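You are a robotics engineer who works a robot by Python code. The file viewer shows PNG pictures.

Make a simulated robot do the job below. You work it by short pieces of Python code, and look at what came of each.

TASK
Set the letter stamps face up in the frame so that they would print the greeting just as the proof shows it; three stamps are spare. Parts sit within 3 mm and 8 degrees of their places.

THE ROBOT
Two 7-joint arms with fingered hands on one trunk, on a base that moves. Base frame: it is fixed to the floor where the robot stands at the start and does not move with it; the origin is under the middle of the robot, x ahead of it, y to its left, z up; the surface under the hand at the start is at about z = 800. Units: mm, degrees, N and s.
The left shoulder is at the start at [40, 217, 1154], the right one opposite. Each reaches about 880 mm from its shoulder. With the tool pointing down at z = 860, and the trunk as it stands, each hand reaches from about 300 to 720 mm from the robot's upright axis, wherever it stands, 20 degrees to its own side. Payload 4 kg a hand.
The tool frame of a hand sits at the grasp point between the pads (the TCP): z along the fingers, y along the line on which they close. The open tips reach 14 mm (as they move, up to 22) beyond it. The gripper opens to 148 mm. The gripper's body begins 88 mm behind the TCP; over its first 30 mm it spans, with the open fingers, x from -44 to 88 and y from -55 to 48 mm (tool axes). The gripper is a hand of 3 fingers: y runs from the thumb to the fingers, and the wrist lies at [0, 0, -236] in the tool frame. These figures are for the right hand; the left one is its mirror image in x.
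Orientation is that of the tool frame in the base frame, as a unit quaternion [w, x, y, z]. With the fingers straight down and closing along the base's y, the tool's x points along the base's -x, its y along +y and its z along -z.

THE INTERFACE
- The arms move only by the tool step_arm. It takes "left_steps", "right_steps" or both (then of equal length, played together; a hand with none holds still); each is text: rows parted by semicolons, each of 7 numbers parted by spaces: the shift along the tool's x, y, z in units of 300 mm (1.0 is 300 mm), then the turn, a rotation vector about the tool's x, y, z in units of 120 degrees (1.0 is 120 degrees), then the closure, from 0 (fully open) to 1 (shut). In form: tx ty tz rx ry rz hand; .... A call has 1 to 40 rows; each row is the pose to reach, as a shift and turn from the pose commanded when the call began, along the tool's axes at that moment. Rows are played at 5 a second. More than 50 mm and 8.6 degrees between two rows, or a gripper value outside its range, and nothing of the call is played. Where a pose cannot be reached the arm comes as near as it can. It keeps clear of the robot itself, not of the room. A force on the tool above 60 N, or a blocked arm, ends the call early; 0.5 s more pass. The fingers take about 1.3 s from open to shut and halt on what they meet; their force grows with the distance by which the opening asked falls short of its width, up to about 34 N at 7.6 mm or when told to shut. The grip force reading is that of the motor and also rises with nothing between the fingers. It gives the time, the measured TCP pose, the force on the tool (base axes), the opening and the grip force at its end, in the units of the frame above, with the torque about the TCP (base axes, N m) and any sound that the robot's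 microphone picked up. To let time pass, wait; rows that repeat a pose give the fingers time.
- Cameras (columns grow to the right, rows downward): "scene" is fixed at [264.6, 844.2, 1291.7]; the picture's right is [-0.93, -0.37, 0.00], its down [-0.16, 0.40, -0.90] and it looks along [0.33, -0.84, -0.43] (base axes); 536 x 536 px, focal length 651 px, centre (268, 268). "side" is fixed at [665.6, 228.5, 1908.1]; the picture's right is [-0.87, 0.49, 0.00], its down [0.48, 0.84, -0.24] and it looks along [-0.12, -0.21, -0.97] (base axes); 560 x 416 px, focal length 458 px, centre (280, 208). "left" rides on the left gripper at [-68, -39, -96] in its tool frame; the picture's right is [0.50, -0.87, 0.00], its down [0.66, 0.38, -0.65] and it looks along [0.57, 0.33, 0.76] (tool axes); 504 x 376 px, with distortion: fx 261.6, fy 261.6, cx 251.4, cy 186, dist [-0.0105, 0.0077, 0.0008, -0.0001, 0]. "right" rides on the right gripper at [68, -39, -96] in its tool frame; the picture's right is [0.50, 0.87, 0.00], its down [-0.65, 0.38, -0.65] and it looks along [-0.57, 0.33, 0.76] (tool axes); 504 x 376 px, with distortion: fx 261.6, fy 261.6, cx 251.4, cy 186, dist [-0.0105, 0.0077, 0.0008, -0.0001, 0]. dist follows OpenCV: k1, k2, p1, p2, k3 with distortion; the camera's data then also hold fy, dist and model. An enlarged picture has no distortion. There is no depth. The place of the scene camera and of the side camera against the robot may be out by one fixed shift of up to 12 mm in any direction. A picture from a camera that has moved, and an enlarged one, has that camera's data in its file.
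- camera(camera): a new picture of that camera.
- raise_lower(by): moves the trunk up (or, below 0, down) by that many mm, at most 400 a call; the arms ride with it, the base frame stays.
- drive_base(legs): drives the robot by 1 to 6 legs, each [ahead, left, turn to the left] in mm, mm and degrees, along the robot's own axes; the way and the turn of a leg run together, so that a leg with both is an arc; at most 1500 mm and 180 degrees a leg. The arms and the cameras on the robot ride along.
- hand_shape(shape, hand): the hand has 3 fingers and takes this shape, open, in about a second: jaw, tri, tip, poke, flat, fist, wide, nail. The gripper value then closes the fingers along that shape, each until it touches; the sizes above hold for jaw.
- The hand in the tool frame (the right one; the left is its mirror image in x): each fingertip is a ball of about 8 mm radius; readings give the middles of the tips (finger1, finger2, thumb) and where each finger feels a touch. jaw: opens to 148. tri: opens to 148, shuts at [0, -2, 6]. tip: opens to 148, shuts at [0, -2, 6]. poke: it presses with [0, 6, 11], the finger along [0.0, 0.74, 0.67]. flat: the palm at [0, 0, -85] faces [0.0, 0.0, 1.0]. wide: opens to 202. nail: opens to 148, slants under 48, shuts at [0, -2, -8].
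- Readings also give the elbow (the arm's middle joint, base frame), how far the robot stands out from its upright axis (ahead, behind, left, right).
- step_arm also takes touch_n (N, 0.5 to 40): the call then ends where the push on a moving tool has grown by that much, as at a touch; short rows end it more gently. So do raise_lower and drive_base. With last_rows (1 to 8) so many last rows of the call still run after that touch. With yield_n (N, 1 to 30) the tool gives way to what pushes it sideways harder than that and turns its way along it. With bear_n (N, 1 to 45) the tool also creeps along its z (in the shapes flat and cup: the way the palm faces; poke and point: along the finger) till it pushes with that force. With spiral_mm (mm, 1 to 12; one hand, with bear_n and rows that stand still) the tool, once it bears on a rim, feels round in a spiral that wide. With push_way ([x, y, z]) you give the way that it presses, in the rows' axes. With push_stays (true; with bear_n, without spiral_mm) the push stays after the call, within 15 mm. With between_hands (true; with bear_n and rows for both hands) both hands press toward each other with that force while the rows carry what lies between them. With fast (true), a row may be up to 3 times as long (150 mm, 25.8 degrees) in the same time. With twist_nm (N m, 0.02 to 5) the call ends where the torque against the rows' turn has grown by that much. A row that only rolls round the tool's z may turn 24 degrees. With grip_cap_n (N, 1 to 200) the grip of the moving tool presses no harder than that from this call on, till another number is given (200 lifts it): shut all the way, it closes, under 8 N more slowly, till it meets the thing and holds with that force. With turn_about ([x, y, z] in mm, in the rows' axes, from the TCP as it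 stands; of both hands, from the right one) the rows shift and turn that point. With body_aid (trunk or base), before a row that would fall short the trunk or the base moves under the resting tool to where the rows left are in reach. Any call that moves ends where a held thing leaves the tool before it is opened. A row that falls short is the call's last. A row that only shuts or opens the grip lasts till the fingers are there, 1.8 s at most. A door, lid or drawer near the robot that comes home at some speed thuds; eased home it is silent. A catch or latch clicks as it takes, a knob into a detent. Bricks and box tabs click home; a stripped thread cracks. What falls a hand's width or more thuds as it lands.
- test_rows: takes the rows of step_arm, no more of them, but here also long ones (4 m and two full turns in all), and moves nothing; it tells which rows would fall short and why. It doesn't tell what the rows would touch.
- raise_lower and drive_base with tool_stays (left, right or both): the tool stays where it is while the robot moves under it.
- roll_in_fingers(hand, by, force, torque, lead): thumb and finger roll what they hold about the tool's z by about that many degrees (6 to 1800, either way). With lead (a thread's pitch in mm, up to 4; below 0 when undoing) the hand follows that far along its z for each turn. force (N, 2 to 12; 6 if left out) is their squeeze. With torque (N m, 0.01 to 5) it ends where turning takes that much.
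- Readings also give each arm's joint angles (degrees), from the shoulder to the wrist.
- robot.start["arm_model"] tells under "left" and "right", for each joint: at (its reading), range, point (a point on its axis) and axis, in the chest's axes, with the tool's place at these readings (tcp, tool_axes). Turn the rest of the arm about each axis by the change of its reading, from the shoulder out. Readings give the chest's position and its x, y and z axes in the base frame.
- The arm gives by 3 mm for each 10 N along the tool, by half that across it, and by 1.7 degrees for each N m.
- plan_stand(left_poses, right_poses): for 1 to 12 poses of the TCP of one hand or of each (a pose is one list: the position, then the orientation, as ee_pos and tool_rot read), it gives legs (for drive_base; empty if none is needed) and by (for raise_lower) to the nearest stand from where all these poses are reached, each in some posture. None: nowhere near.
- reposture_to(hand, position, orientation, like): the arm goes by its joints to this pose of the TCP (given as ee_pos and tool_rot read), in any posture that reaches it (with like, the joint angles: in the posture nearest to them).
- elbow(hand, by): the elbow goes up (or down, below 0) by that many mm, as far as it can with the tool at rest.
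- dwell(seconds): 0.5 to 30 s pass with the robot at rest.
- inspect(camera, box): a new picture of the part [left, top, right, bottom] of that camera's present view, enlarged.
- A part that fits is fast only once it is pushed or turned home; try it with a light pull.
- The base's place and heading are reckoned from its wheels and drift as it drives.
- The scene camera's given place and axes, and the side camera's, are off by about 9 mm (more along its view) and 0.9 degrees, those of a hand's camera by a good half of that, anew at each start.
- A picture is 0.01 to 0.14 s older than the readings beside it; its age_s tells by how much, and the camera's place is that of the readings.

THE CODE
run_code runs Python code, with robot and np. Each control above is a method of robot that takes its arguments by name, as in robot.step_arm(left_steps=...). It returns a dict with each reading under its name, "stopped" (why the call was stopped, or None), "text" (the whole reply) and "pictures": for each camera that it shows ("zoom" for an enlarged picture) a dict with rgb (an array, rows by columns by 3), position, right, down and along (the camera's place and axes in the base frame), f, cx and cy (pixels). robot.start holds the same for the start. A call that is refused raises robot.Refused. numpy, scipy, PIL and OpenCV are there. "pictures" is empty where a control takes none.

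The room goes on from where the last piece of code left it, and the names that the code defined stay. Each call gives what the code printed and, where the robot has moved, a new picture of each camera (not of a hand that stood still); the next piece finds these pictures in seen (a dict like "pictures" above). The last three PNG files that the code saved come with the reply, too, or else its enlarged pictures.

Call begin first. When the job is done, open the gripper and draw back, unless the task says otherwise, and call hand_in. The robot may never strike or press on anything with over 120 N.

Request:
begin()

```text
The code runs in /workdir/runs/start0.
t: 0.0
left_ee_pos: [512.3, 154.5, 1067.7]
left_tool_rot: [0.0, 0.0, 1.0, -0.001]
left_contact_force: [0.2, -0.4, 0.3]
left_ft_torque: [0.02, 0.0, 0.0]
left_gripper_width: 147.7
left_grip_force: 0.1
left_shape: jaw
left_fingertips: [[-71.1, 40.8, 6.0], [71.5, 40.7, 6.5], [-0.6, -82.1, 5.7]]
left_joint angles: [109.4, 31.6, -92.1, 92.1, -114.3, 120.1, -69.7]
left_elbow: [348.0, 379.8, 1261.0]
right_ee_pos: [396.7, -216.3, 1066.8]
right_tool_rot: [-0.001, 0.0, 1.0, 0.0]
right_contact_force: [-0.4, -0.3, 0.0]
right_ft_torque: [-0.05, -0.02, -0.02]
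right_gripper_width: 148.1
right_grip_force: 0.0
right_shape: jaw
right_fingertips: [[70.4, 41.2, 6.2], [-71.6, 41.2, 5.7], [0.1, -81.4, 6.6]]
right_joint angles: [100.9, 47.3, -73.1, 119.7, -122.5, 137.1, 114.6]
right_elbow: [299.8, -465.1, 1212.0]
trunk travel left (down, up): [-325.0, 181.0]
robot x, y, heading: [3.3, 0.1, 0.1]
stands out: [606.0, 276.0, 449.0, 537.0]
chest position: [5.2, -0.9, 1152.5]
chest axes: [[1.0, 0.0, -0.0046], [0.0, 1.0, 0.0004], [0.0046, -0.0004, 1.0]]
at 0 s; pictures: scene, right, left, side
```

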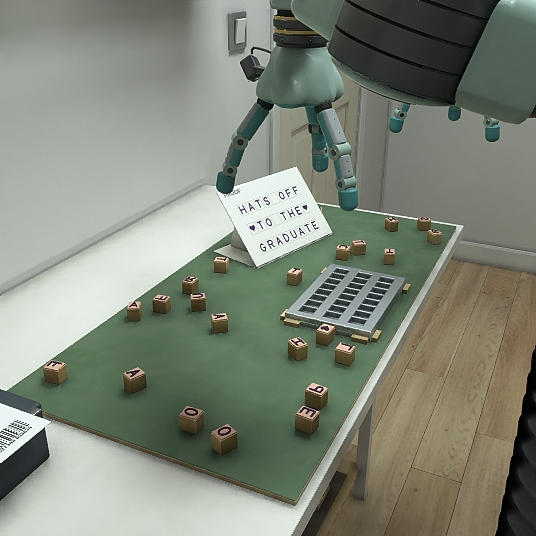

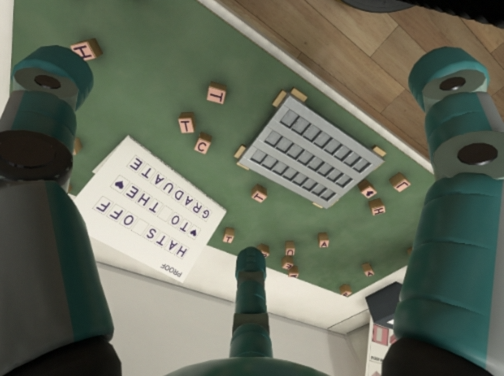

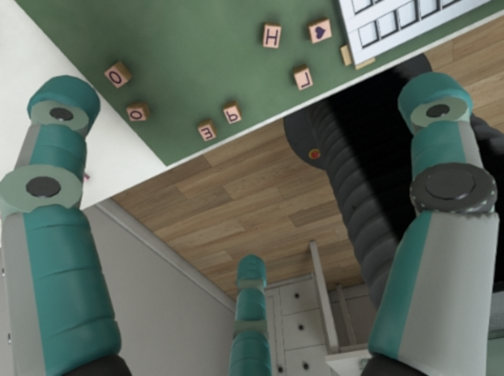

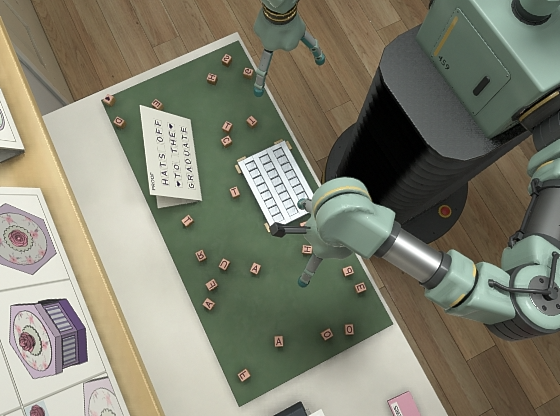

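```python
import time, os
print(robot.start.keys())
for k,v in robot.start['pictures'].items():
    print(k, {a:(b if a!='rgb' else b.shape) for a,b in v.items()})
print(robot.start['arm_model'])
r=robot.inspect(camera='scene', box=[205,150,345,290])
print(r['text'])
r=robot.inspect(camera='side', box=[90,30,290,230])
r=robot.inspect(camera='side', box=[170,210,380,410])
```

```text
dict_keys(['stopped', 'text', 't', 'left_ee_pos', 'left_tool_rot', 'left_contact_force', 'left_ft_torque', 'left_gripper_width', 'left_grip_force', 'left_shape', 'left_fingertips', 'left_joint angles', 'left_elbow', 'right_ee_pos', 'right_tool_rot', 'right_contact_force', 'right_ft_torque', 'right_gripper_width', 'right_grip_force', 'right_shape', 'right_fingertips', 'right_joint angles', 'right_elbow', 'trunk travel left (down, up)', 'robot x, y, heading', 'stands out', 'chest position', 'chest axes', 'pictures', 'arm_model'])
scene {'position': array([ 264.6,  844.2, 1291.7]), 'right': array([-0.9295, -0.3687,  0.    ]), 'down': array([-0.1603,  0.4042, -0.9005]), 'along': array([ 0.3321, -0.8371, -0.4348]), 'f': 650.6, 'cx': 268.0, 'cy': 268.0, 'age_s': 0.05, 'rgb': (536, 536, 3)}
right {'position': array([ 329.1, -256.7, 1164.1]), 'right': array([-0.4992,  0.8664,  0.0025]), 'down': array([0.658 , 0.3772, 0.6518]), 'along': array([ 0.5638,  0.327 , -0.7584]), 'f': 261.6, 'cx': 251.4, 'cy': 186.0, 'fy': 261.6, 'dist': array([-0.0105,  0.0077,  0.0008, -0.0001,  0.    ]), 'model': 'radial', 'age_s': 0.048, 'rgb': (376, 504, 3)}
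left {'position': array([ 580. ,  116. , 1162.3]), 'right': array([-0.5002, -0.8659,  0.0012]), 'down': array([-0.655 ,  0.3793,  0.6536]), 'along': array([-0.5664,  0.3261, -0.7569]), 'f': 261.6, 'cx': 251.4, 'cy': 186.0, 'fy': 261.6, 'dist': array([-0.0105,  0.0077,  0.0008, -0.0001,  0.    ]), 'model': 'radial', 'age_s': 0.024, 'rgb': (376, 504, 3)}
side {'position': array([ 665.6,  228.5, 1908.1]), 'right': array([-0.8708,  0.4916,  0.    ]), 'down': array([ 0.4771,  0.845 , -0.2416]), 'along': array([-0.1188, -0.2104, -0.9704]), 'f': 458.5, 'cx': 280.0, 'cy': 208.0, 'age_s': 0.031, 'rgb': (416, 560, 3)}
{'left': {'at': [109.38, 31.63, -92.1, 92.13, -114.25, 120.06, -69.68], 'range': [[-66.0, 170.0], [-23.0, 147.0], [-147.0, 147.0], [2.0, 144.0], [-164.0, 164.0], [-164.0, 164.0], [-172.0, 172.0]], 'point': [[34.7, 146.9, 0.9], [34.7, 217.0, 0.9], [122.6, 274.5, 32.2], [342.8, 383.0, 109.6], [409.8, 320.5, 130.0], [499.7, 156.3, 154.9], [500.1, 156.1, 99.9]], 'axis': [[0.0, -1.0, 0.0004], [-0.3361, 0.0004, 0.9418], [-0.8019, -0.5245, -0.286], [0.3178, 0.0307, -0.9476], [-0.4758, 0.8697, -0.1314], [0.2965, 0.813, 0.5011], [-0.0088, 0.002, 1.0]], 'slides': [False, False, False, False, False, False, False], 'tcp': [501.7, 155.8, -80.8], 'tool_axes': [[-1.0, 0.0002, -0.0088], [0.0002, 1.0, -0.002], [0.0088, -0.002, -1.0]]}, 'right': {'at': [100.86, 47.33, -73.1, 119.73, -122.54, 137.06, 114.63], 'range': [[-66.0, 170.0], [-23.0, 147.0], [-147.0, 147.0], [2.0, 144.0], [-164.0, 164.0], [-164.0, 164.0], [-172.0, 172.0]], 'point': [[34.7, -145.9, 1.0], [34.7, -216.1, 1.1], [107.6, -296.6, 15.4], [296.7, -465.1, 61.6], [343.2, -392.2, 98.0], [384.9, -216.9, 154.7], [385.3, -216.9, 99.7]], 'axis': [[0.0, -1.0, 0.0004], [0.1929, -0.0004, -0.9812], [0.665, -0.7352, 0.131], [-0.3943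, -0.1967, 0.8977], [0.2209, 0.9279, 0.3003], [-0.3571, 0.7869, -0.5032], [0.008, -0.0003, -1.0]], 'slides': [False, False, False, False, False, False, False], 'tcp': [386.8, -216.9, -81.0], 'tool_axes': [[-1.0, -0.0004, -0.008], [-0.0004, 1.0, -0.0003], [0.008, -0.0003, -1.0]]}}
3.83 times; it has an f, cx and cy of its own
at 0 s; pictures: 002_zoom.png, 003_zoom.png, 004_zoom.png
```

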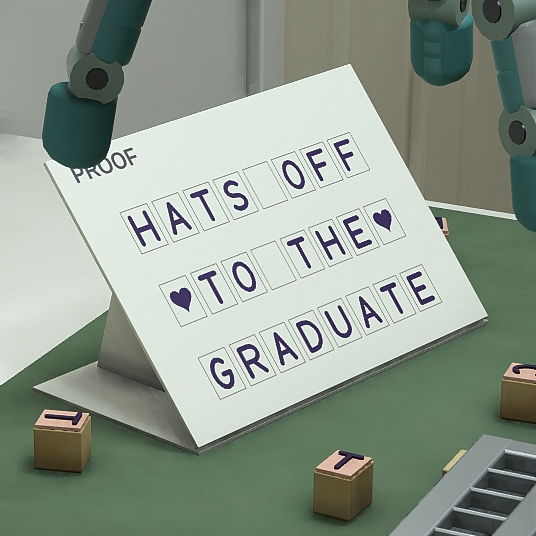

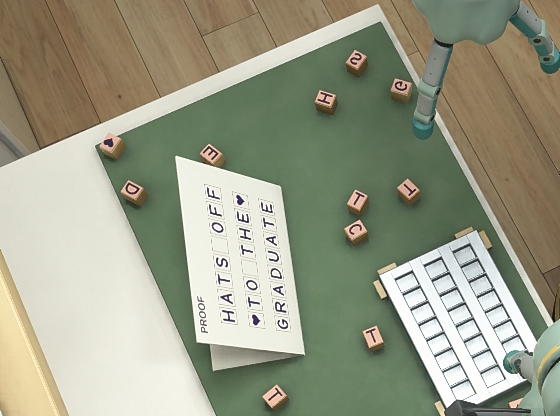

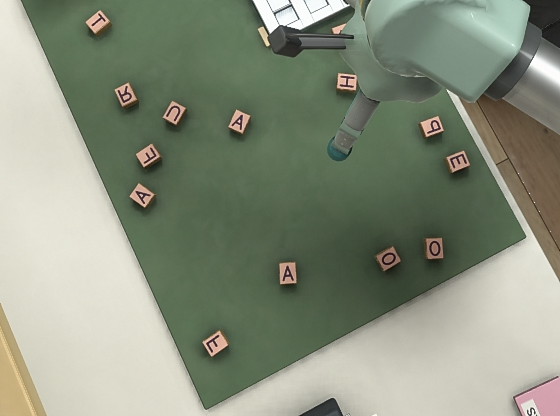

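```python
r=robot.inspect(camera='scene', box=[275,230,415,370])
r=robot.inspect(camera='side', box=[215,130,335,240])
r=robot.inspect(camera='right', box=[225,80,395,215])
```

```text
at 0 s; pictures: 005_zoom.png, 006_zoom.png, 007_zoom.png
```

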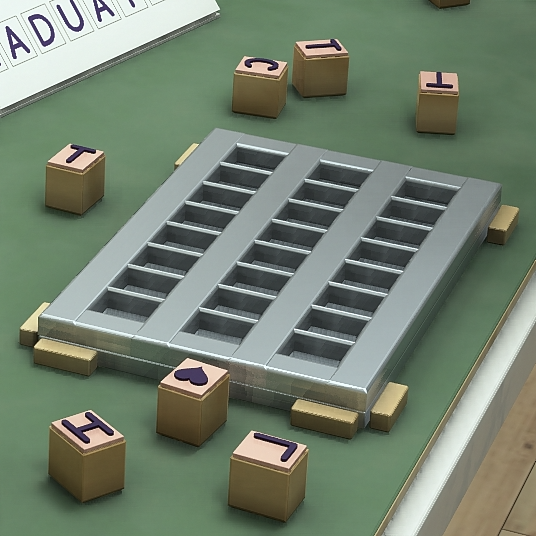

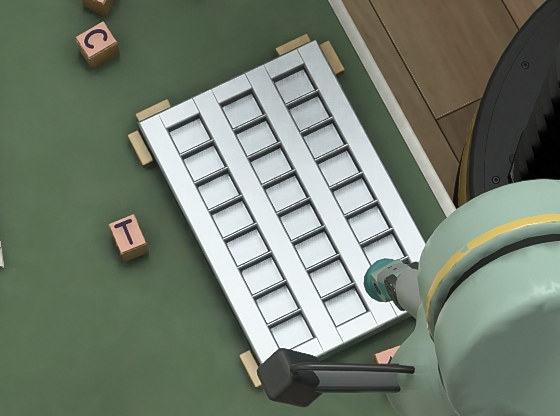

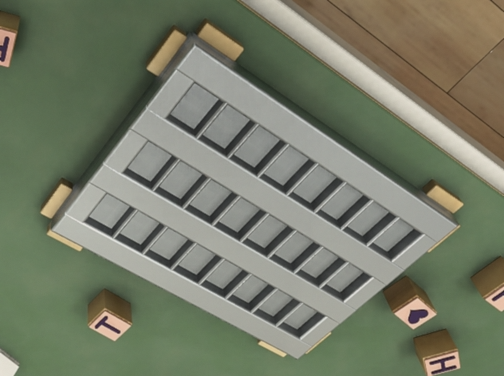

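```python
import cv2
from PIL import Image, ImageDraw
from scipy.spatial.transform import Rotation as Rot
np.set_printoptions(precision=2, suppress=True, linewidth=160)
def proj(c,P):
    P=np.asarray(P,float); d=P-np.asarray(c['position'])
    z=d@c['along']; x=d@c['right']/z; y=d@c['down']/z
    if 'dist' in c and c.get('dist') is not None:
        k1,k2,p1,p2,k3=c['dist']; r2=x*x+y*y; s=1+k1*r2+k2*r2*r2+k3*r2**3
        x,y=x*s+2*p1*x*y+p2*(r2+2*x*x), y*s+p1*(r2+2*y*y)+2*p2*x*y
    return np.stack([c['cx']+c['f']*x, c['cy']+c.get('fy',c['f'])*y],-1)
def ray(c,uv):
    uv=np.asarray(uv,float)
    x0=(uv[...,0]-c['cx'])/c['f']; y0=(uv[...,1]-c['cy'])/c.get('fy',c['f'])
    x,y=x0,y0
    if 'dist' in c and c.get('dist') is not None:
        k1,k2,p1,p2,k3=c['dist']
        for _ in range(8):
            r2=x*x+y*y; s=1+k1*r2+k2*r2*r2+k3*r2**3
            x,y=(x0-2*p1*x*y-p2*(r2+2*x*x))/s,(y0-p1*(r2+2*y*y)-2*p2*x*y)/s
    d=x[...,None]*c['right']+y[...,None]*c['down']+c['along']
    return d/np.linalg.norm(d,axis=-1,keepdims=True)
def hit(c,uv,z):
    d=ray(c,uv); t=(z-c['position'][2])/d[...,2]
    return c['position']+t[...,None]*d
def ortho(c,z,xr,yr,s=2.0,grid=50):
    # image up = +x, image left = +y
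    H=int((xr[1]-xr[0])*s); W=int((yr[1]-yr[0])*s)
    X=xr[1]-(np.arange(H)+.5)/s; Y=yr[1]-(np.arange(W)+.5)/s
    P=np.stack([np.repeat(X[:,None],W,1),np.repeat(Y[None],H,0),np.full((H,W),z)],-1)
    uv=proj(c,P).astype(np.float32)-0.5
    uv[((P-c['position'])@c['along'])<=1]=-100
    im=cv2.remap(np.ascontiguousarray(c['rgb']),uv[...,0],uv[...,1],cv2.INTER_CUBIC)
    if grid:
        for x in np.arange(np.ceil(xr[0]/grid)*grid,xr[1],grid):
            v=int((xr[1]-x)*s); cv2.line(im,(0,v),(8,v),(255,255,0),1); cv2.putText(im,str(int(x)),(10,v+4),0,0.4,(255,255,0),1)
        for y in np.arange(np.ceil(yr[0]/grid)*grid,yr[1],grid):
            u=int((yr[1]-y)*s); cv2.line(im,(u,0),(u,8),(255,255,0),1); cv2.putText(im,str(int(y)),(u-12,20),0,0.4,(255,255,0),1)
    return im
def save(im,n): Image.fromarray(im).save(n)
S=robot.start['pictures']
save(ortho(S['side'],820,(300,800),(-500,550),1.2),'o_side.png')
save(ortho(S['scene'],820,(300,800),(-500,550),1.2),'o_scene.png')
save(ortho(S['right'],820,(300,800),(-500,550),1.2),'o_right.png')
```

```text
at 0 s; pictures: o_side.png, o_scene.png, o_right.png
```

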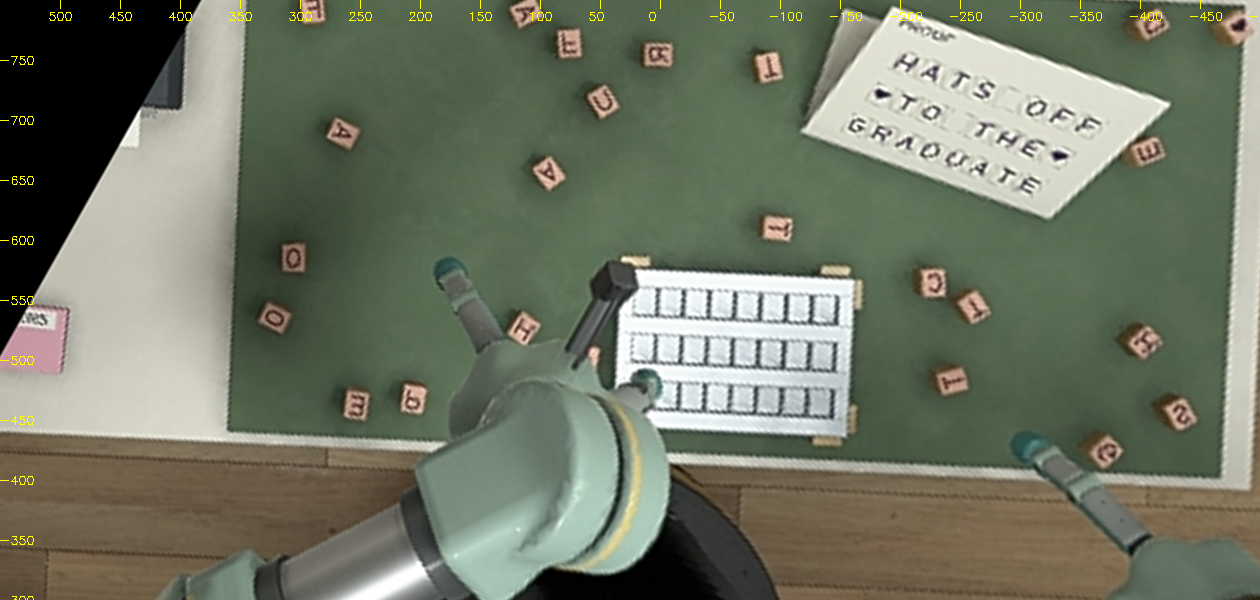

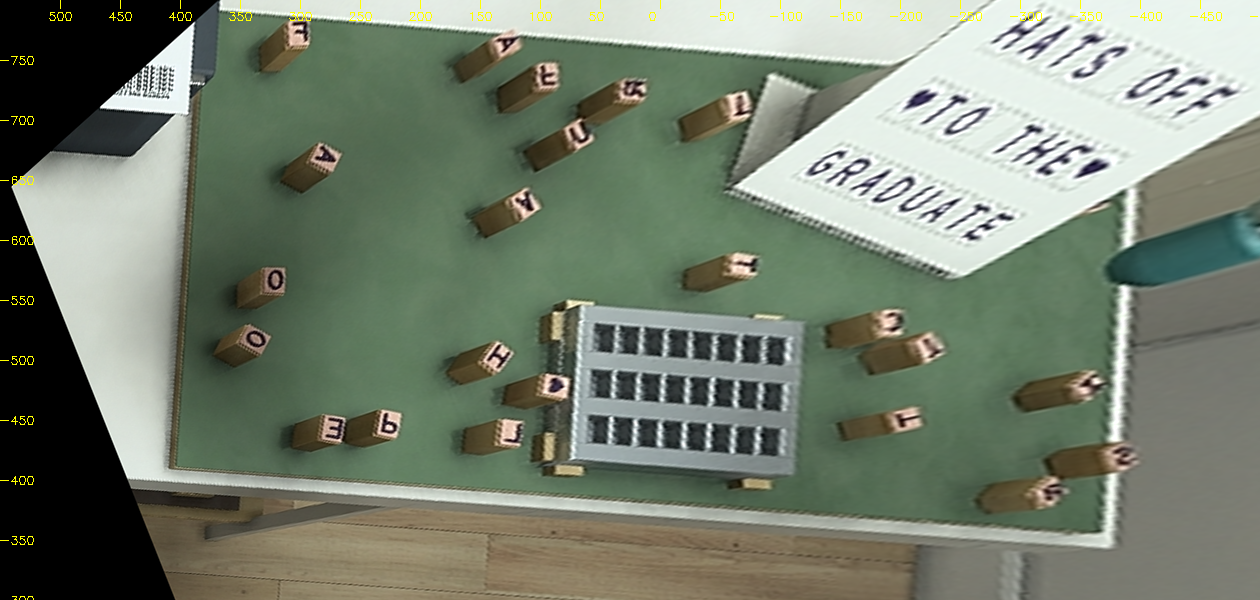

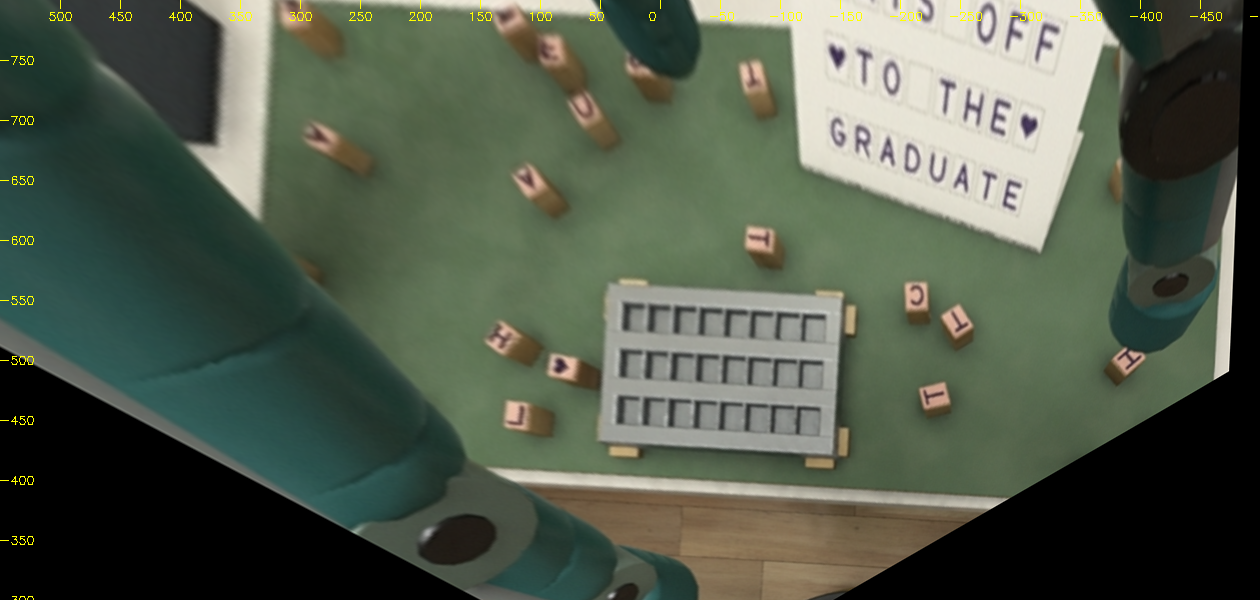

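```python
def rows_txt(rows): return '; '.join(' '.join('%.6f'%v for v in r) for r in rows)
tab={}
for sh in ['jaw','tri','tip','nail']:
    r=robot.hand_shape(shape=sh,hand='right')
    print(sh, r['right_gripper_width'], r['right_fingertips'])
    tab[sh]=[]
    for c in [0.3,0.5,0.65,0.75,0.8,0.85,0.9,1.0]:
        r=robot.step_arm(right_steps=rows_txt([[0,0,0,0,0,0,c]]*2))
        tab[sh].append((c,r['right_gripper_width'],r['right_fingertips']))
        print('  ',c,r['right_gripper_width'],r['right_grip_force'],r['right_fingertips'])
print(r['text'])
```

```text
jaw 148.1 [[70.4, 41.2, 6.2], [-71.6, 41.2, 5.7], [0.1, -81.4, 6.6]]
   0.3 102.6 0.1 [[52.0, 29.4, 5.4], [-52.4, 30.1, 5.7], [0.2, -60.4, 6.3]]
   0.5 73.4 0.0 [[38.8, 22.1, 6.9], [-39.2, 21.7, 5.6], [-0.1, -44.6, 6.2]]
   0.65 50.4 0.1 [[29.1, 16.0, 6.1], [-29.1, 16.0, 5.8], [0.0, -33.6, 5.7]]
   0.75 37.5 0.1 [[23.1, 13.4, 6.7], [-23.2, 13.4, 6.1], [-0.5, -27.1, 6.0]]
   0.8 29.2 0.1 [[19.6, 10.5, 6.0], [-18.8, 11.1, 5.9], [0.6, -23.4, 6.2]]
   0.85 21.5 0.1 [[16.1, 9.9, 6.4], [-16.0, 10.1, 5.5], [-0.2, -18.9, 5.9]]
   0.9 14.9 0.0 [[13.5, 7.9, 5.6], [-13.2, 8.0, 4.1], [-0.3, -14.8, 6.6]]
   1.0 0.0 34.1 [[5.2, 3.7, 5.2], [-4.7, 4.0, 5.3], [-0.2, -4.5, 4.2]]
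tri 139.2 [[66.1, 39.0, 7.5], [-65.5, 37.9, 8.0], [-0.3, -75.3, 9.7]]
   0.3 102.1 0.1 [[52.1, 28.9, 5.8], [-51.6, 28.9, 6.8], [0.0, -59.1, 5.7]]
   0.5 72.7 0.1 [[37.8, 22.0, 5.6], [-38.2, 22.2, 6.1], [0.1, -44.2, 5.7]]
   0.65 49.5 0.1 [[28.5, 16.2, 5.3], [-27.9, 16.3, 6.5], [-0.1, -33.9, 5.8]]
   0.75 32.4 0.0 [[13.1, 8.5, 2.1], [-12.7, 8.1, 2.1], [-0.6, -19.6, 2.5]]
   0.8 29.7 0.1 [[19.3, 11.1, 5.0], [-19.0, 10.9, 5.8], [0.5, -23.0, 5.6]]
   0.85 20.9 0.1 [[8.9, 5.2, 2.0], [-9.3, 4.5, 2.1], [0.8, -13.3, 3.2]]
   0.9 13.4 0.1 [[11.9, 7.1, 5.8], [-12.5, 7.6, 5.8], [-0.1, -14.3, 5.8]]
   1.0 0.0 34.1 [[5.6, 2.6, 5.4], [-5.1, 2.6, 5.8], [-0.2, -4.4, 5.4]]
tip 137.9 [[64.5, 38.3, 8.1], [-65.6, 37.5, 8.2], [0.4, -78.4, 6.3]]
   0.3 100.7 0.0 [[51.6, 29.3, 6.0], [-51.8, 30.3, 6.3], [0.4, -60.1, 4.8]]
   0.5 74.2 0.2 [[39.3, 23.7, 6.5], [-38.4, 23.1, 5.3], [0.0, -45.1, 6.2]]
   0.65 49.2 0.1 [[28.7, 16.1, 6.7], [-28.8, 15.9, 6.5], [0.2, -33.1, 5.7]]
   0.75 37.0 0.1 [[23.6, 13.4, 6.2], [-23.1, 13.5, 6.2], [0.7, -25.9, 5.8]]
   0.8 28.3 0.2 [[18.7, 11.4, 6.4], [-19.6, 11.5, 5.4], [0.1, -21.3, 5.8]]
   0.85 21.6 0.2 [[15.8, 9.5, 6.3], [-15.7, 9.4, 5.8], [0.1, -18.4, 5.5]]
   0.9 15.4 0.0 [[13.6, 6.9, 6.3], [-13.1, 8.3, 5.4], [-0.5, -14.9, 5.7]]
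   1.0 0.1 34.3 [[4.6, 4.0, 6.9], [-5.0, 4.1, 6.1], [0.0, -4.9, 5.1]]
nail 137.2 [[62.9, 36.2, 9.0], [-65.4, 37.4, 8.1], [0.2, -76.2, 8.2]]
   0.3 100.9 0.1 [[51.1, 30.6, 6.4], [-51.7, 29.3, 6.1], [0.2, -58.8, 6.4]]
   0.5 73.0 0.0 [[38.0, 22.0, 6.2], [-37.8, 21.8, 6.1], [0.9, -45.0, 5.9]]
   0.65 50.9 0.1 [[29.4, 17.2, -6.1], [-28.4, 17.3, -5.8], [1.0, -34.3, -6.2]]
   0.75 37.9 0.1 [[23.7, 12.7, -8.1], [-23.3, 12.9, -8.5], [-0.2, -25.8, -7.4]]
   0.8 26.1 0.0 [[19.5, 11.4, -9.0], [-19.1, 10.6, -8.2], [0.3, -23.4, -8.7]]
   0.85 20.7 0.1 [[12.9, 7.8, -10.5], [-12.5, 6.7, -11.0], [0.2, -17.5, -9.4]]
   0.9 14.3 0.0 [[11.9, 7.7, -9.4], [-12.4, 6.9, -8.2], [0.4, -15.0, -8.0]]
   1.0 0.0 34.2 [[4.6, 3.5, -8.9], [-4.9, 3.1, -8.7], [-0.8, -6.0, -10.0]]
t: 44.4
left_ee_pos: [512.3, 154.6, 1067.5]
left_tool_rot: [-0.001, 0.0, 1.0, 0.0]
left_contact_force: [-0.3, 0.5, -0.4]
left_mean force: [0.16, 0.04, -0.2]
left_ft_torque: [0.01, 0.03, -0.01]
left_gripper_width: 147.7
left_grip_force: 0.1
left_shape: jaw
left_fingertips: [[-71.1, 40.8, 6.0], [71.5, 40.7, 6.5], [-0.6, -82.1, 5.7]]
left_joint angles: [109.4, 31.6, -92.1, 92.1, -114.2, 120.1, -69.7]
left_elbow: [350.2, 382.1, 1261.3]
right_ee_pos: [395.9, -217.0, 1069.6]
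right_tool_rot: [-0.001, 0.0, 1.0, 0.0]
right_contact_force: [0.9, -0.4, -0.1]
right_mean force: [0.01, -0.03, -0.28]
right_ft_torque: [-0.01, 0.02, -0.01]
right_gripper_width: 0.0
right_grip_force: 34.2
right_shape: nail
right_fingertips: [[4.6, 3.5, -8.9], [-4.9, 3.1, -8.7], [-0.8, -6.0, -10.0]]
right_joint angles: [101.0, 47.3, -73.0, 119.8, -122.3, 137.3, 114.8]
right_elbow: [302.2, -464.4, 1211.3]
right joints allow a turn about the tool's z of: [70.0, -290.0]
trunk travel left (down, up): [-325.0, 181.0]
robot x, y, heading: [3.3, 0.1, 0.1]
stands out: [606.0, 276.0, 449.0, 537.0]
chest position: [5.2, -0.9, 1152.5]
chest axes: [[1.0, 0.0, -0.0046], [0.0, 1.0, 0.0004], [0.0046, -0.0004, 1.0]]
at 44 s; pictures: scene, right, side
```

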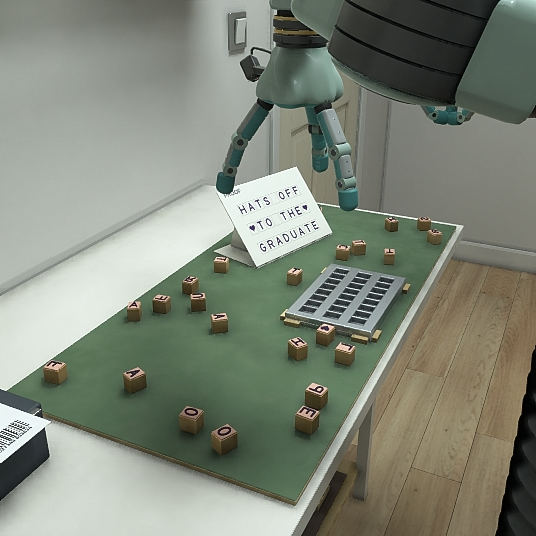

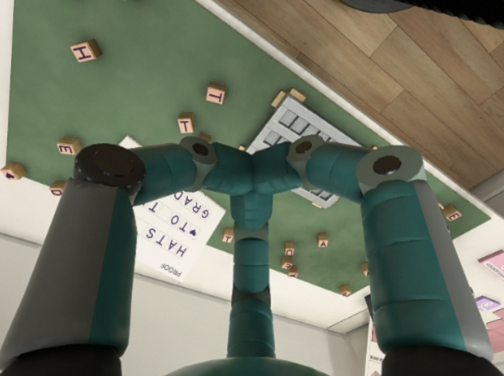

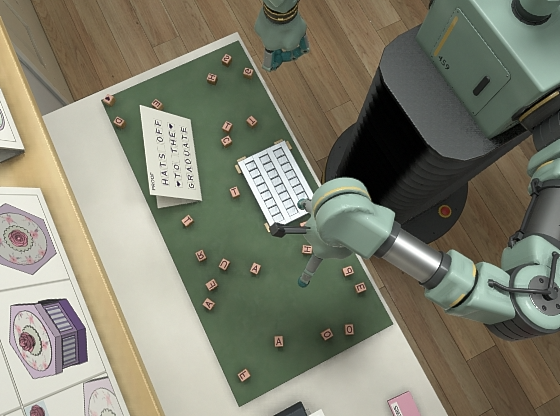

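```python
ST={'last':r}
CL={'left':0.0,'right':1.0}
LOG=[]
def upd(r):
    ST['last']=r
    return r
def q2R(q): return Rot.from_quat([q[1],q[2],q[3],q[0]])
def R2q(R):
    x,y,z,w=R.as_quat(); return [float(w),float(x),float(y),float(z)]
def pose(h,r=None):
    r=r or ST['last']
    return np.array(r[h+'_ee_pos'],float), q2R(r[h+'_tool_rot'])
RD=q2R([0,0,1,0])
def Rdown(yaw): return Rot.from_euler('z',yaw,degrees=True)*RD
def yaw_of(R):
    y=R.apply([0,1,0]); return np.degrees(np.arctan2(y[1],y[0]))-90
def wrap(a): return (a+180)%360-180
def mkrows(h,p,R,c=None,step=40,astep=8,hold=0,p0=None,R0=None):
    if p0 is None: p0,R0=pose(h)
    if p is None: p=p0
    if R is None: R=R0
    c0=CL[h]; c=c0 if c is None else c
    d=R0.inv().apply(np.array(p,float)-p0); rv=np.degrees((R0.inv()*R).as_rotvec())
    n=int(max(1,np.ceil(np.linalg.norm(d)/step),np.ceil(np.linalg.norm(rv)/astep)))
    rows=[list(d*k/n/300)+list(rv*k/n/120)+[c] for k in range(1,n+1)]
    return rows+[rows[-1]]*hold
def move(h,p=None,R=None,c=None,step=40,astep=8,hold=0,quiet=True,**kw):
    rows=mkrows(h,p,R,c,step,astep,hold)
    assert len(rows)<=40,len(rows)
    r=upd(robot.step_arm(**{h+'_steps':rows_txt(rows)},**kw))
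    CL[h]=rows[-1][6]
    if r['stopped'] or not quiet: print('move',h,'stopped:',r['stopped'],r[h+'_ee_pos'],r[h+'_contact_force'])
    return r
def show(h,r=None):
    r=r or ST['last']; p,R=pose(h,r)
    print(h,'p',p,'yaw %.1f'%wrap(yaw_of(R)),'z',R.apply([0,0,1]),'F',r[h+'_contact_force'],'w',r[h+'_gripper_width'],'gf',r[h+'_grip_force'],'J',r[h+'_joint angles'])
upd(robot.hand_shape(shape='jaw',hand='right')); CL['right']=0
upd(robot.hand_shape(shape='jaw',hand='left'))
r=move('left',c=0.85,hold=4)
r=move('right',c=0.85,hold=4)
print(r['text'])
r=robot.inspect(camera='scene', box=[230,80,370,220])
r=robot.inspect(camera='right', box=[150,90,350,260])
r=robot.inspect(camera='left', box=[150,90,350,260])
```

```text
t: 54.0
left_ee_pos: [510.1, 156.0, 1068.6]
left_tool_rot: [-0.001, 0.0, 1.0, 0.0]
left_contact_force: [0.2, 0.3, -0.9]
left_mean force: [0.13, -0.05, -0.1]
left_ft_torque: [0.0, 0.02, 0.02]
left_gripper_width: 22.6
left_grip_force: 0.0
left_shape: jaw
left_fingertips: [[-15.5, 8.8, 6.0], [17.4, 9.3, 5.3], [0.7, -18.9, 5.5]]
left_joint angles: [109.5, 31.8, -92.1, 92.4, -114.1, 120.2, -69.6]
left_elbow: [346.8, 384.6, 1261.8]
right_ee_pos: [395.9, -216.9, 1069.5]
right_tool_rot: [-0.001, 0.0, 1.0, 0.0]
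right_contact_force: [0.4, -0.3, -0.2]
right_mean force: [0.07, 0.06, 0.01]
right_ft_torque: [0.01, 0.01, 0.02]
right_gripper_width: 22.5
right_grip_force: 0.0
right_shape: jaw
right_fingertips: [[16.4, 9.8, 5.9], [-15.9, 9.5, 5.1], [-0.3, -18.7, 6.8]]
right_joint angles: [101.0, 47.2, -73.0, 119.8, -122.3, 137.3, 114.8]
right_elbow: [302.2, -464.4, 1211.3]
right joints allow a turn about the tool's z of: [70.0, -290.0]
trunk travel left (down, up): [-325.0, 181.0]
robot x, y, heading: [3.3, 0.1, 0.1]
stands out: [604.0, 276.0, 450.0, 537.0]
chest position: [5.1, -0.9, 1152.5]
chest axes: [[1.0, 0.0, -0.0045], [0.0, 1.0, 0.0004], [0.0045, -0.0004, 1.0]]
at 54 s; pictures: scene, right, left, side, 049_zoom.png, 050_zoom.png, 051_zoom.png
```

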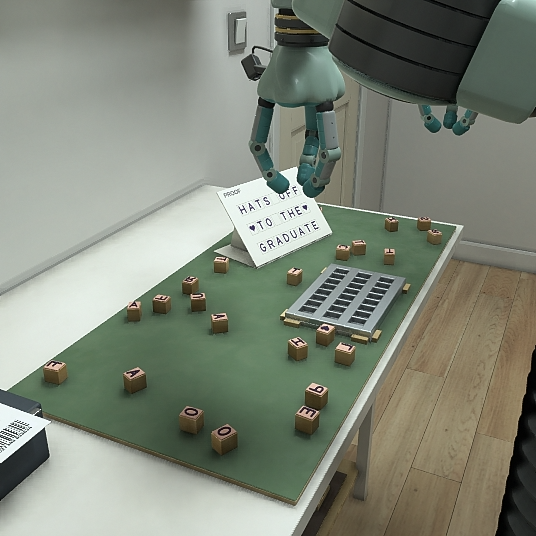

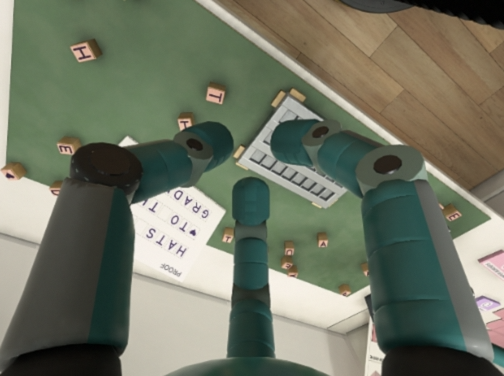

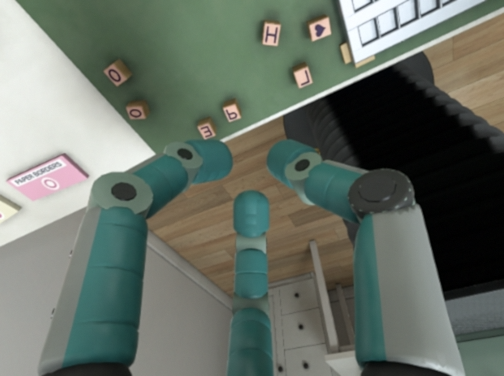

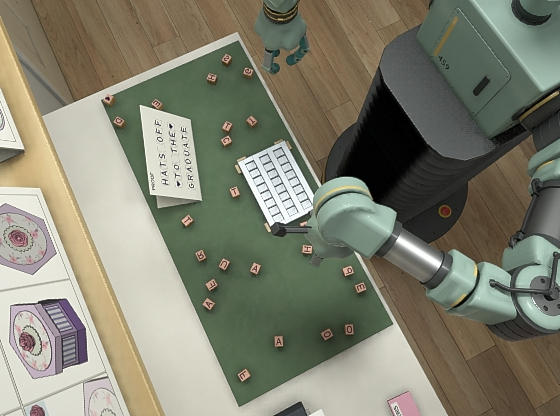

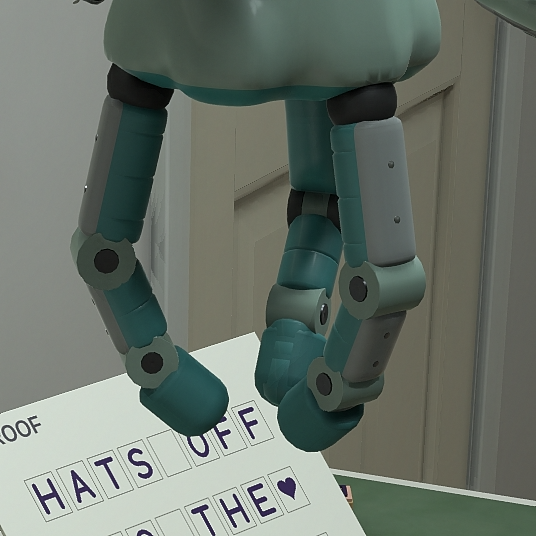

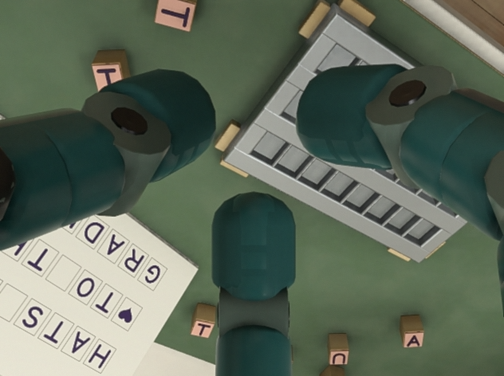

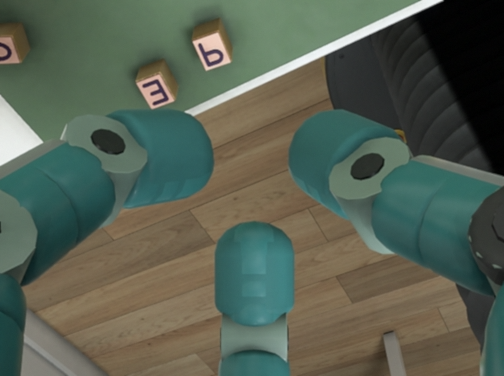

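```python
VIEWS=[]
def snap(h,tag=''):
    r=robot.camera(camera=h)
    c=dict(r['pictures'][h]); 
    if h in('left','right'):
        rr=r if (h+'_ee_pos') in r else ST['last']
        c['p'],c['R']=pose(h,rr)
    c['h']=h; c['tag']=tag
    VIEWS.append(c); return c
r=move('left',[450,330,1060],Rdown(0),c=0)
r=move('right',[495,-55,1000],Rdown(0),c=0)
show('left'); show('right')
r=robot.camera(camera='right'); print(r.keys(), r['text'])
r=move('right',[495,-55,930],Rdown(0),c=0,hold=2)
show('right')
c=snap('right')
```

```text
left p [ 450.1  329.9 1058.9] yaw 0.0 z [-0. -0. -1.] F [-0.3, -0.6, -0.6] w 146.6 gf 0.1 J [116.0, 58.0, -99.1, 105.4, -115.8, 122.5, -84.8]
right p [493.2 -54.9 999.1] yaw 0.1 z [ 0.  0. -1.] F [0.5, -0.4, -0.2] w 147.4 gf 0.0 J [93.1, 19.8, -78.9, 95.1, -131.5, 127.3, 120.6]
dict_keys(['stopped', 'text', 'taken', 'pictures']) taken
right p [497.7 -55.7 931.5] yaw 0.1 z [ 0. -0. -1.] F [-0.6, -0.1, -1.1] w 147.4 gf 0.0 J [85.6, 20.1, -80.6, 95.9, -135.3, 121.5, 123.3]
at 59 s; pictures: scene, right, left, side
```

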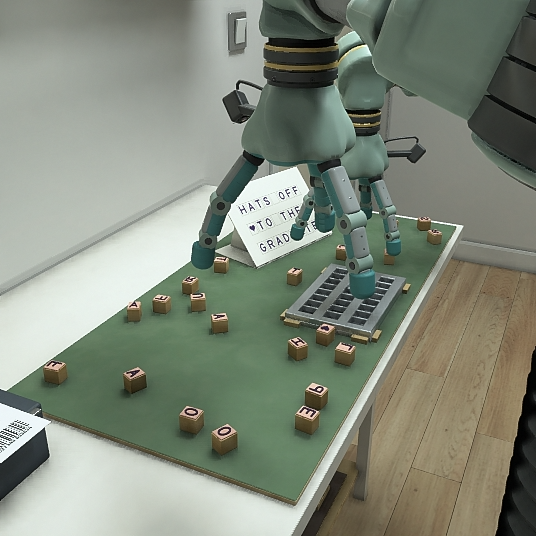

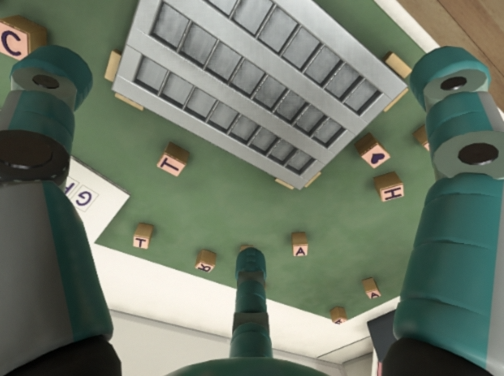

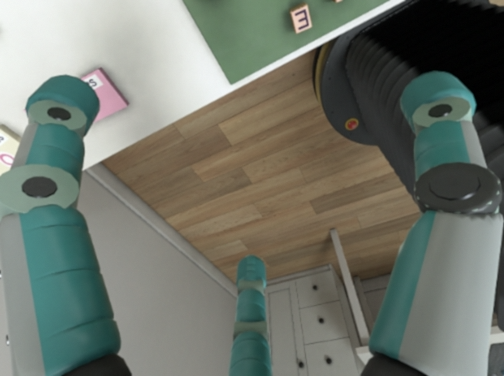

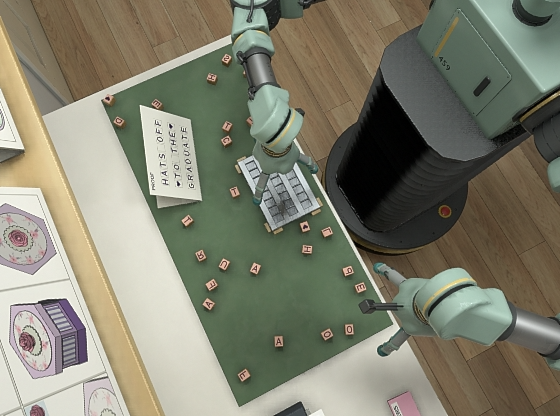

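```python
def settle(t=0.5): return upd(robot.dwell(seconds=t))
def goyaw(h,p,yaw,y0=None,c=None):
    # rotate through the un-wrapped yaw given
    p0,R0=pose(h); y0=YAW[h]
    n=int(max(1,np.ceil(abs(yaw-y0)/150)))
    for k in range(1,n+1):
        r=move(h,p0+(np.array(p)-p0)*k/n,Rdown(y0+(yaw-y0)*k/n),c=c,hold=1)
        settle()
    YAW[h]=yaw
    return r
YAW={'left':0,'right':0}
settle(); show('right'); snap('right')
for p,y in [([500,-60,960],-55),([470,-90,975],0),([510,-80,950],55),([520,-50,960],110),([530,-20,965],165),([510,-20,950],220),([480,-30,960],275)]:
    goyaw('right',p,y); show('right'); snap('right')
print(ST['last']['text'])
ims=[v['rgb'] for v in VIEWS[1:]]
save(np.vstack([np.hstack(ims[:3]),np.hstack(ims[3:6]),np.hstack(ims[6:8]+[ims[0]*0])]),'m.png')
```

```text
right p [498.  -55.8 931.4] yaw 0.0 z [ 0.  0. -1.] F [0.4, -0.7, -0.6] w 147.4 gf 0.1 J [85.6, 20.2, -80.6, 95.9, -135.3, 121.5, 123.3]
right p [499.6 -60.5 959.5] yaw -55.3 z [ 0. -0. -1.] F [-0.1, 0.6, -0.7] w 147.4 gf 0.0 J [83.8, 19.4, -72.5, 95.7, -144.8, 134.2, 170.1]
right p [469.1 -87.4 974.1] yaw 0.2 z [ 0.   -0.01 -1.  ] F [-0.3, -1.0, -0.7] w 147.4 gf 0.0 J [89.6, 25.9, -78.5, 104.5, -132.5, 126.5, 123.8]
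right p [509.3 -80.6 950.8] yaw 54.9 z [ 0.  0. -1.] F [-0.1, -0.5, 0.4] w 147.4 gf 0.1 J [93.1, 23.7, -88.2, 94.8, -124.2, 113.1, 69.3]
right p [519.2 -50.2 959.6] yaw 110.2 z [-0.    0.01 -1.  ] F [1.0, -0.3, -0.1] w 147.4 gf 0.1 J [98.5, 18.5, -94.9, 89.1, -115.7, 106.2, 16.2]
right p [532.  -20.3 965.2] yaw 164.7 z [-0. -0. -1.] F [0.6, 0.8, -0.2] w 147.4 gf 0.1 J [101.2, 12.6, -99.1, 82.4, -110.4, 102.7, -38.4]
right p [509.8 -19.5 950.3] yaw -140.0 z [ 0. -0. -1.] F [1.1, 0.5, 0.4] w 147.4 gf 0.1 J [102.8, 13.8, -103.3, 89.1, -106.7, 96.0, -86.3]
right p [478.9 -30.4 959.4] yaw -85.1 z [-0.  0. -1.] F [-0.8, -0.3, 1.7] w 147.4 gf 0.1 J [106.1, 16.6, -105.0, 97.6, -103.8, 93.1, -135.4]
t: 76.9
left_ee_pos: [449.9, 329.6, 1058.9]
left_tool_rot: [-0.001, 0.0, 1.0, -0.001]
left_contact_force: [0.0, 0.7, -0.3]
left_mean force: [-0.32, -0.12, 0.26]
left_ft_torque: [-0.01, 0.02, -0.04]
left_gripper_width: 146.6
left_grip_force: 0.0
left_shape: jaw
left_fingertips: [[-70.8, 40.9, 5.2], [71.2, 40.9, 4.6], [0.2, -83.7, 4.7]]
left_joint angles: [115.6, 58.1, -99.0, 105.6, -115.8, 122.2, -84.6]
left_elbow: [241.8, 509.9, 1246.4]
right_ee_pos: [478.9, -30.4, 959.4]
right_tool_rot: [-0.001, 0.676, 0.737, 0.001]
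right_contact_force: [-0.8, -0.3, 1.7]
right_mean force: [0.0, 0.24, 0.13]
right_ft_torque: [0.01, -0.05, 0.0]
right_gripper_width: 147.4
right_grip_force: 0.1
right_shape: jaw
right_fingertips: [[70.6, 41.9, 6.3], [-70.6, 41.3, 6.4], [-0.4, -81.7, 5.6]]
right_joint angles: [106.1, 16.6, -105.0, 97.6, -103.8, 93.1, -135.4]
right_elbow: [387.6, -293.7, 1247.9]
trunk travel left (down, up): [-325.0, 181.0]
robot x, y, heading: [3.3, 0.1, 0.1]
stands out: [544.0, 276.0, 584.0, 356.0]
chest position: [5.2, 0.3, 1155.8]
chest axes: [[1.0, 0.0, -0.0045], [0.0, 1.0, -0.0013], [0.0045, 0.0013, 1.0]]
at 77 s; pictures: scene, right, side, m.png
```

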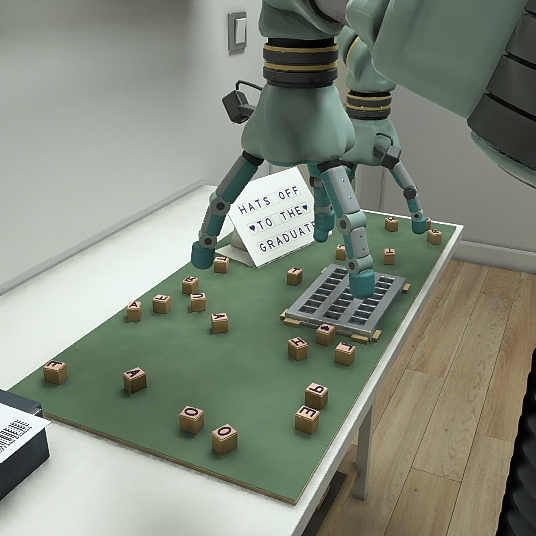

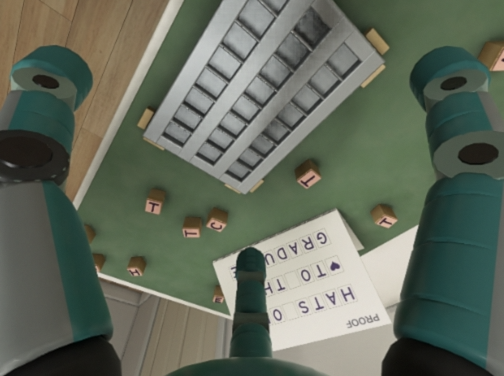

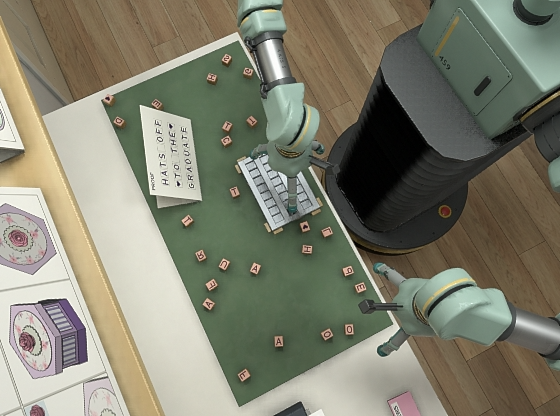

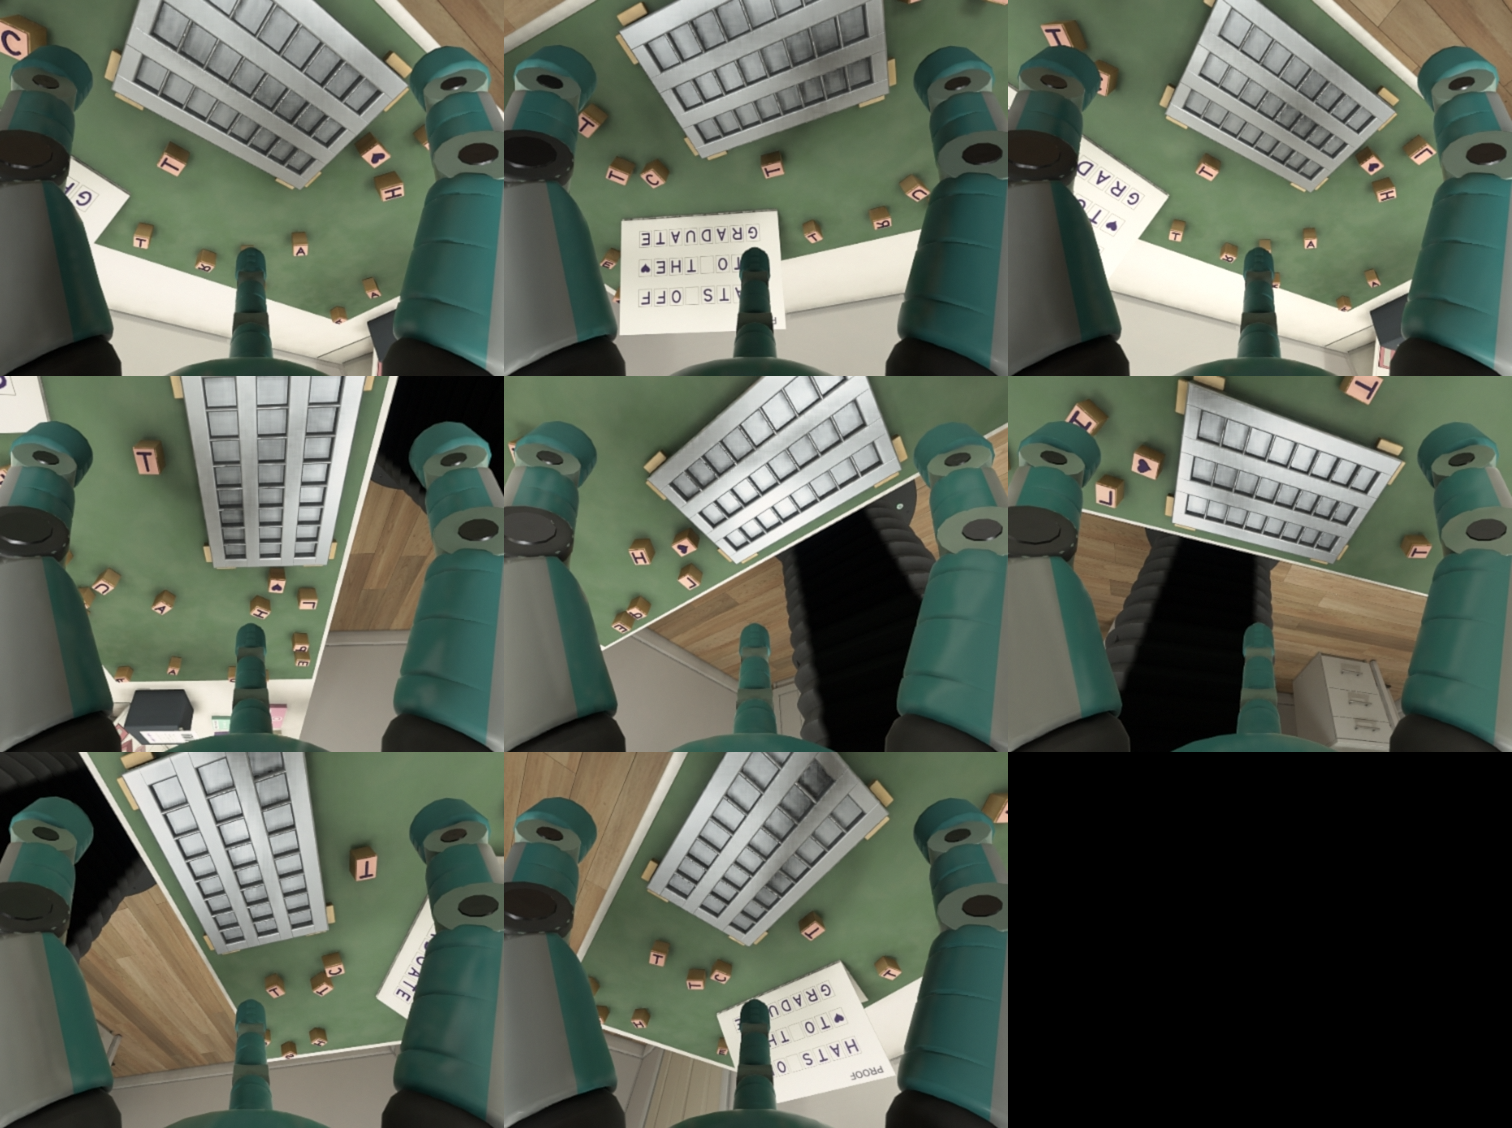

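```python
from scipy import ndimage as ndi
from scipy.optimize import least_squares
v=VIEWS[1]['rgb']
print(v[165,167],v[150,178],v[160,174],v[20,470],v[200,300],v[100,395],v[95,120])
v=VIEWS[6]['rgb']; print(v[84,130],v[91,136],v[200,400],v[110,96])
def pinkmask(im):
    f=im.astype(float)+1; R,G,B=f[...,0],f[...,1],f[...,2]
    return (R>120)&(R/G>1.17)&(B/G>0.8)&(B/G<1.05)&(R/B>1.25)
ims=[]
for v in VIEWS[1:]:
    m=pinkmask(v['rgb']); im=v['rgb'].copy(); im[m]=[255,0,255]; ims.append(im)
save(np.vstack([np.hstack(ims[:3]),np.hstack(ims[3:6]),np.hstack(ims[6:8]+[ims[0]*0])]),'m.png')
r=robot.inspect(camera='right',box=[277,152,337,197]); print({k:v for k,v in r['pictures']['zoom'].items() if k!='rgb'}); print({k:v for k,v in VIEWS[-1].items() if k!='rgb'})
save(r['pictures']['zoom']['rgb'],'z.png')
```

```text
[147 114 109] [64 52 30] [228 185 163] [140 114  83] [103 121  92] [198 177 134] [185 169 136]
[172 138 130] [69 56 82] [ 90 106  80] [172 139 112]
{'position': array([ 433.6,   33.2, 1055.4]), 'right': array([ 0.82,  0.57, -0.  ]), 'down': array([ 0.43, -0.62,  0.65]), 'along': array([ 0.37, -0.54, -0.76]), 'f': 2185.8, 'cx': -213.0, 'cy': 284.4, 'age_s': 0.025}
{'position': array([ 433.6,   33.2, 1055.4]), 'right': array([ 0.82,  0.57, -0.  ]), 'down': array([ 0.43, -0.62,  0.65]), 'along': array([ 0.37, -0.54, -0.76]), 'f': 261.6, 'cx': 251.4, 'cy': 186.0, 'fy': 261.6, 'dist': array([-0.01,  0.01,  0.  , -0.  ,  0.  ]), 'model': 'radial', 'age_s': 0.025, 'p': array([478.9, -30.4, 959.4]), 'R': Rotation.from_matrix(array([[-0.09,  1.  , -0.  ],
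                            [ 1.  ,  0.09,  0.  ],
                            [ 0.  ,  0.  , -1.  ]])), 'h': 'right', 'tag': ''}
at 77 s; pictures: m.png, z.png
```

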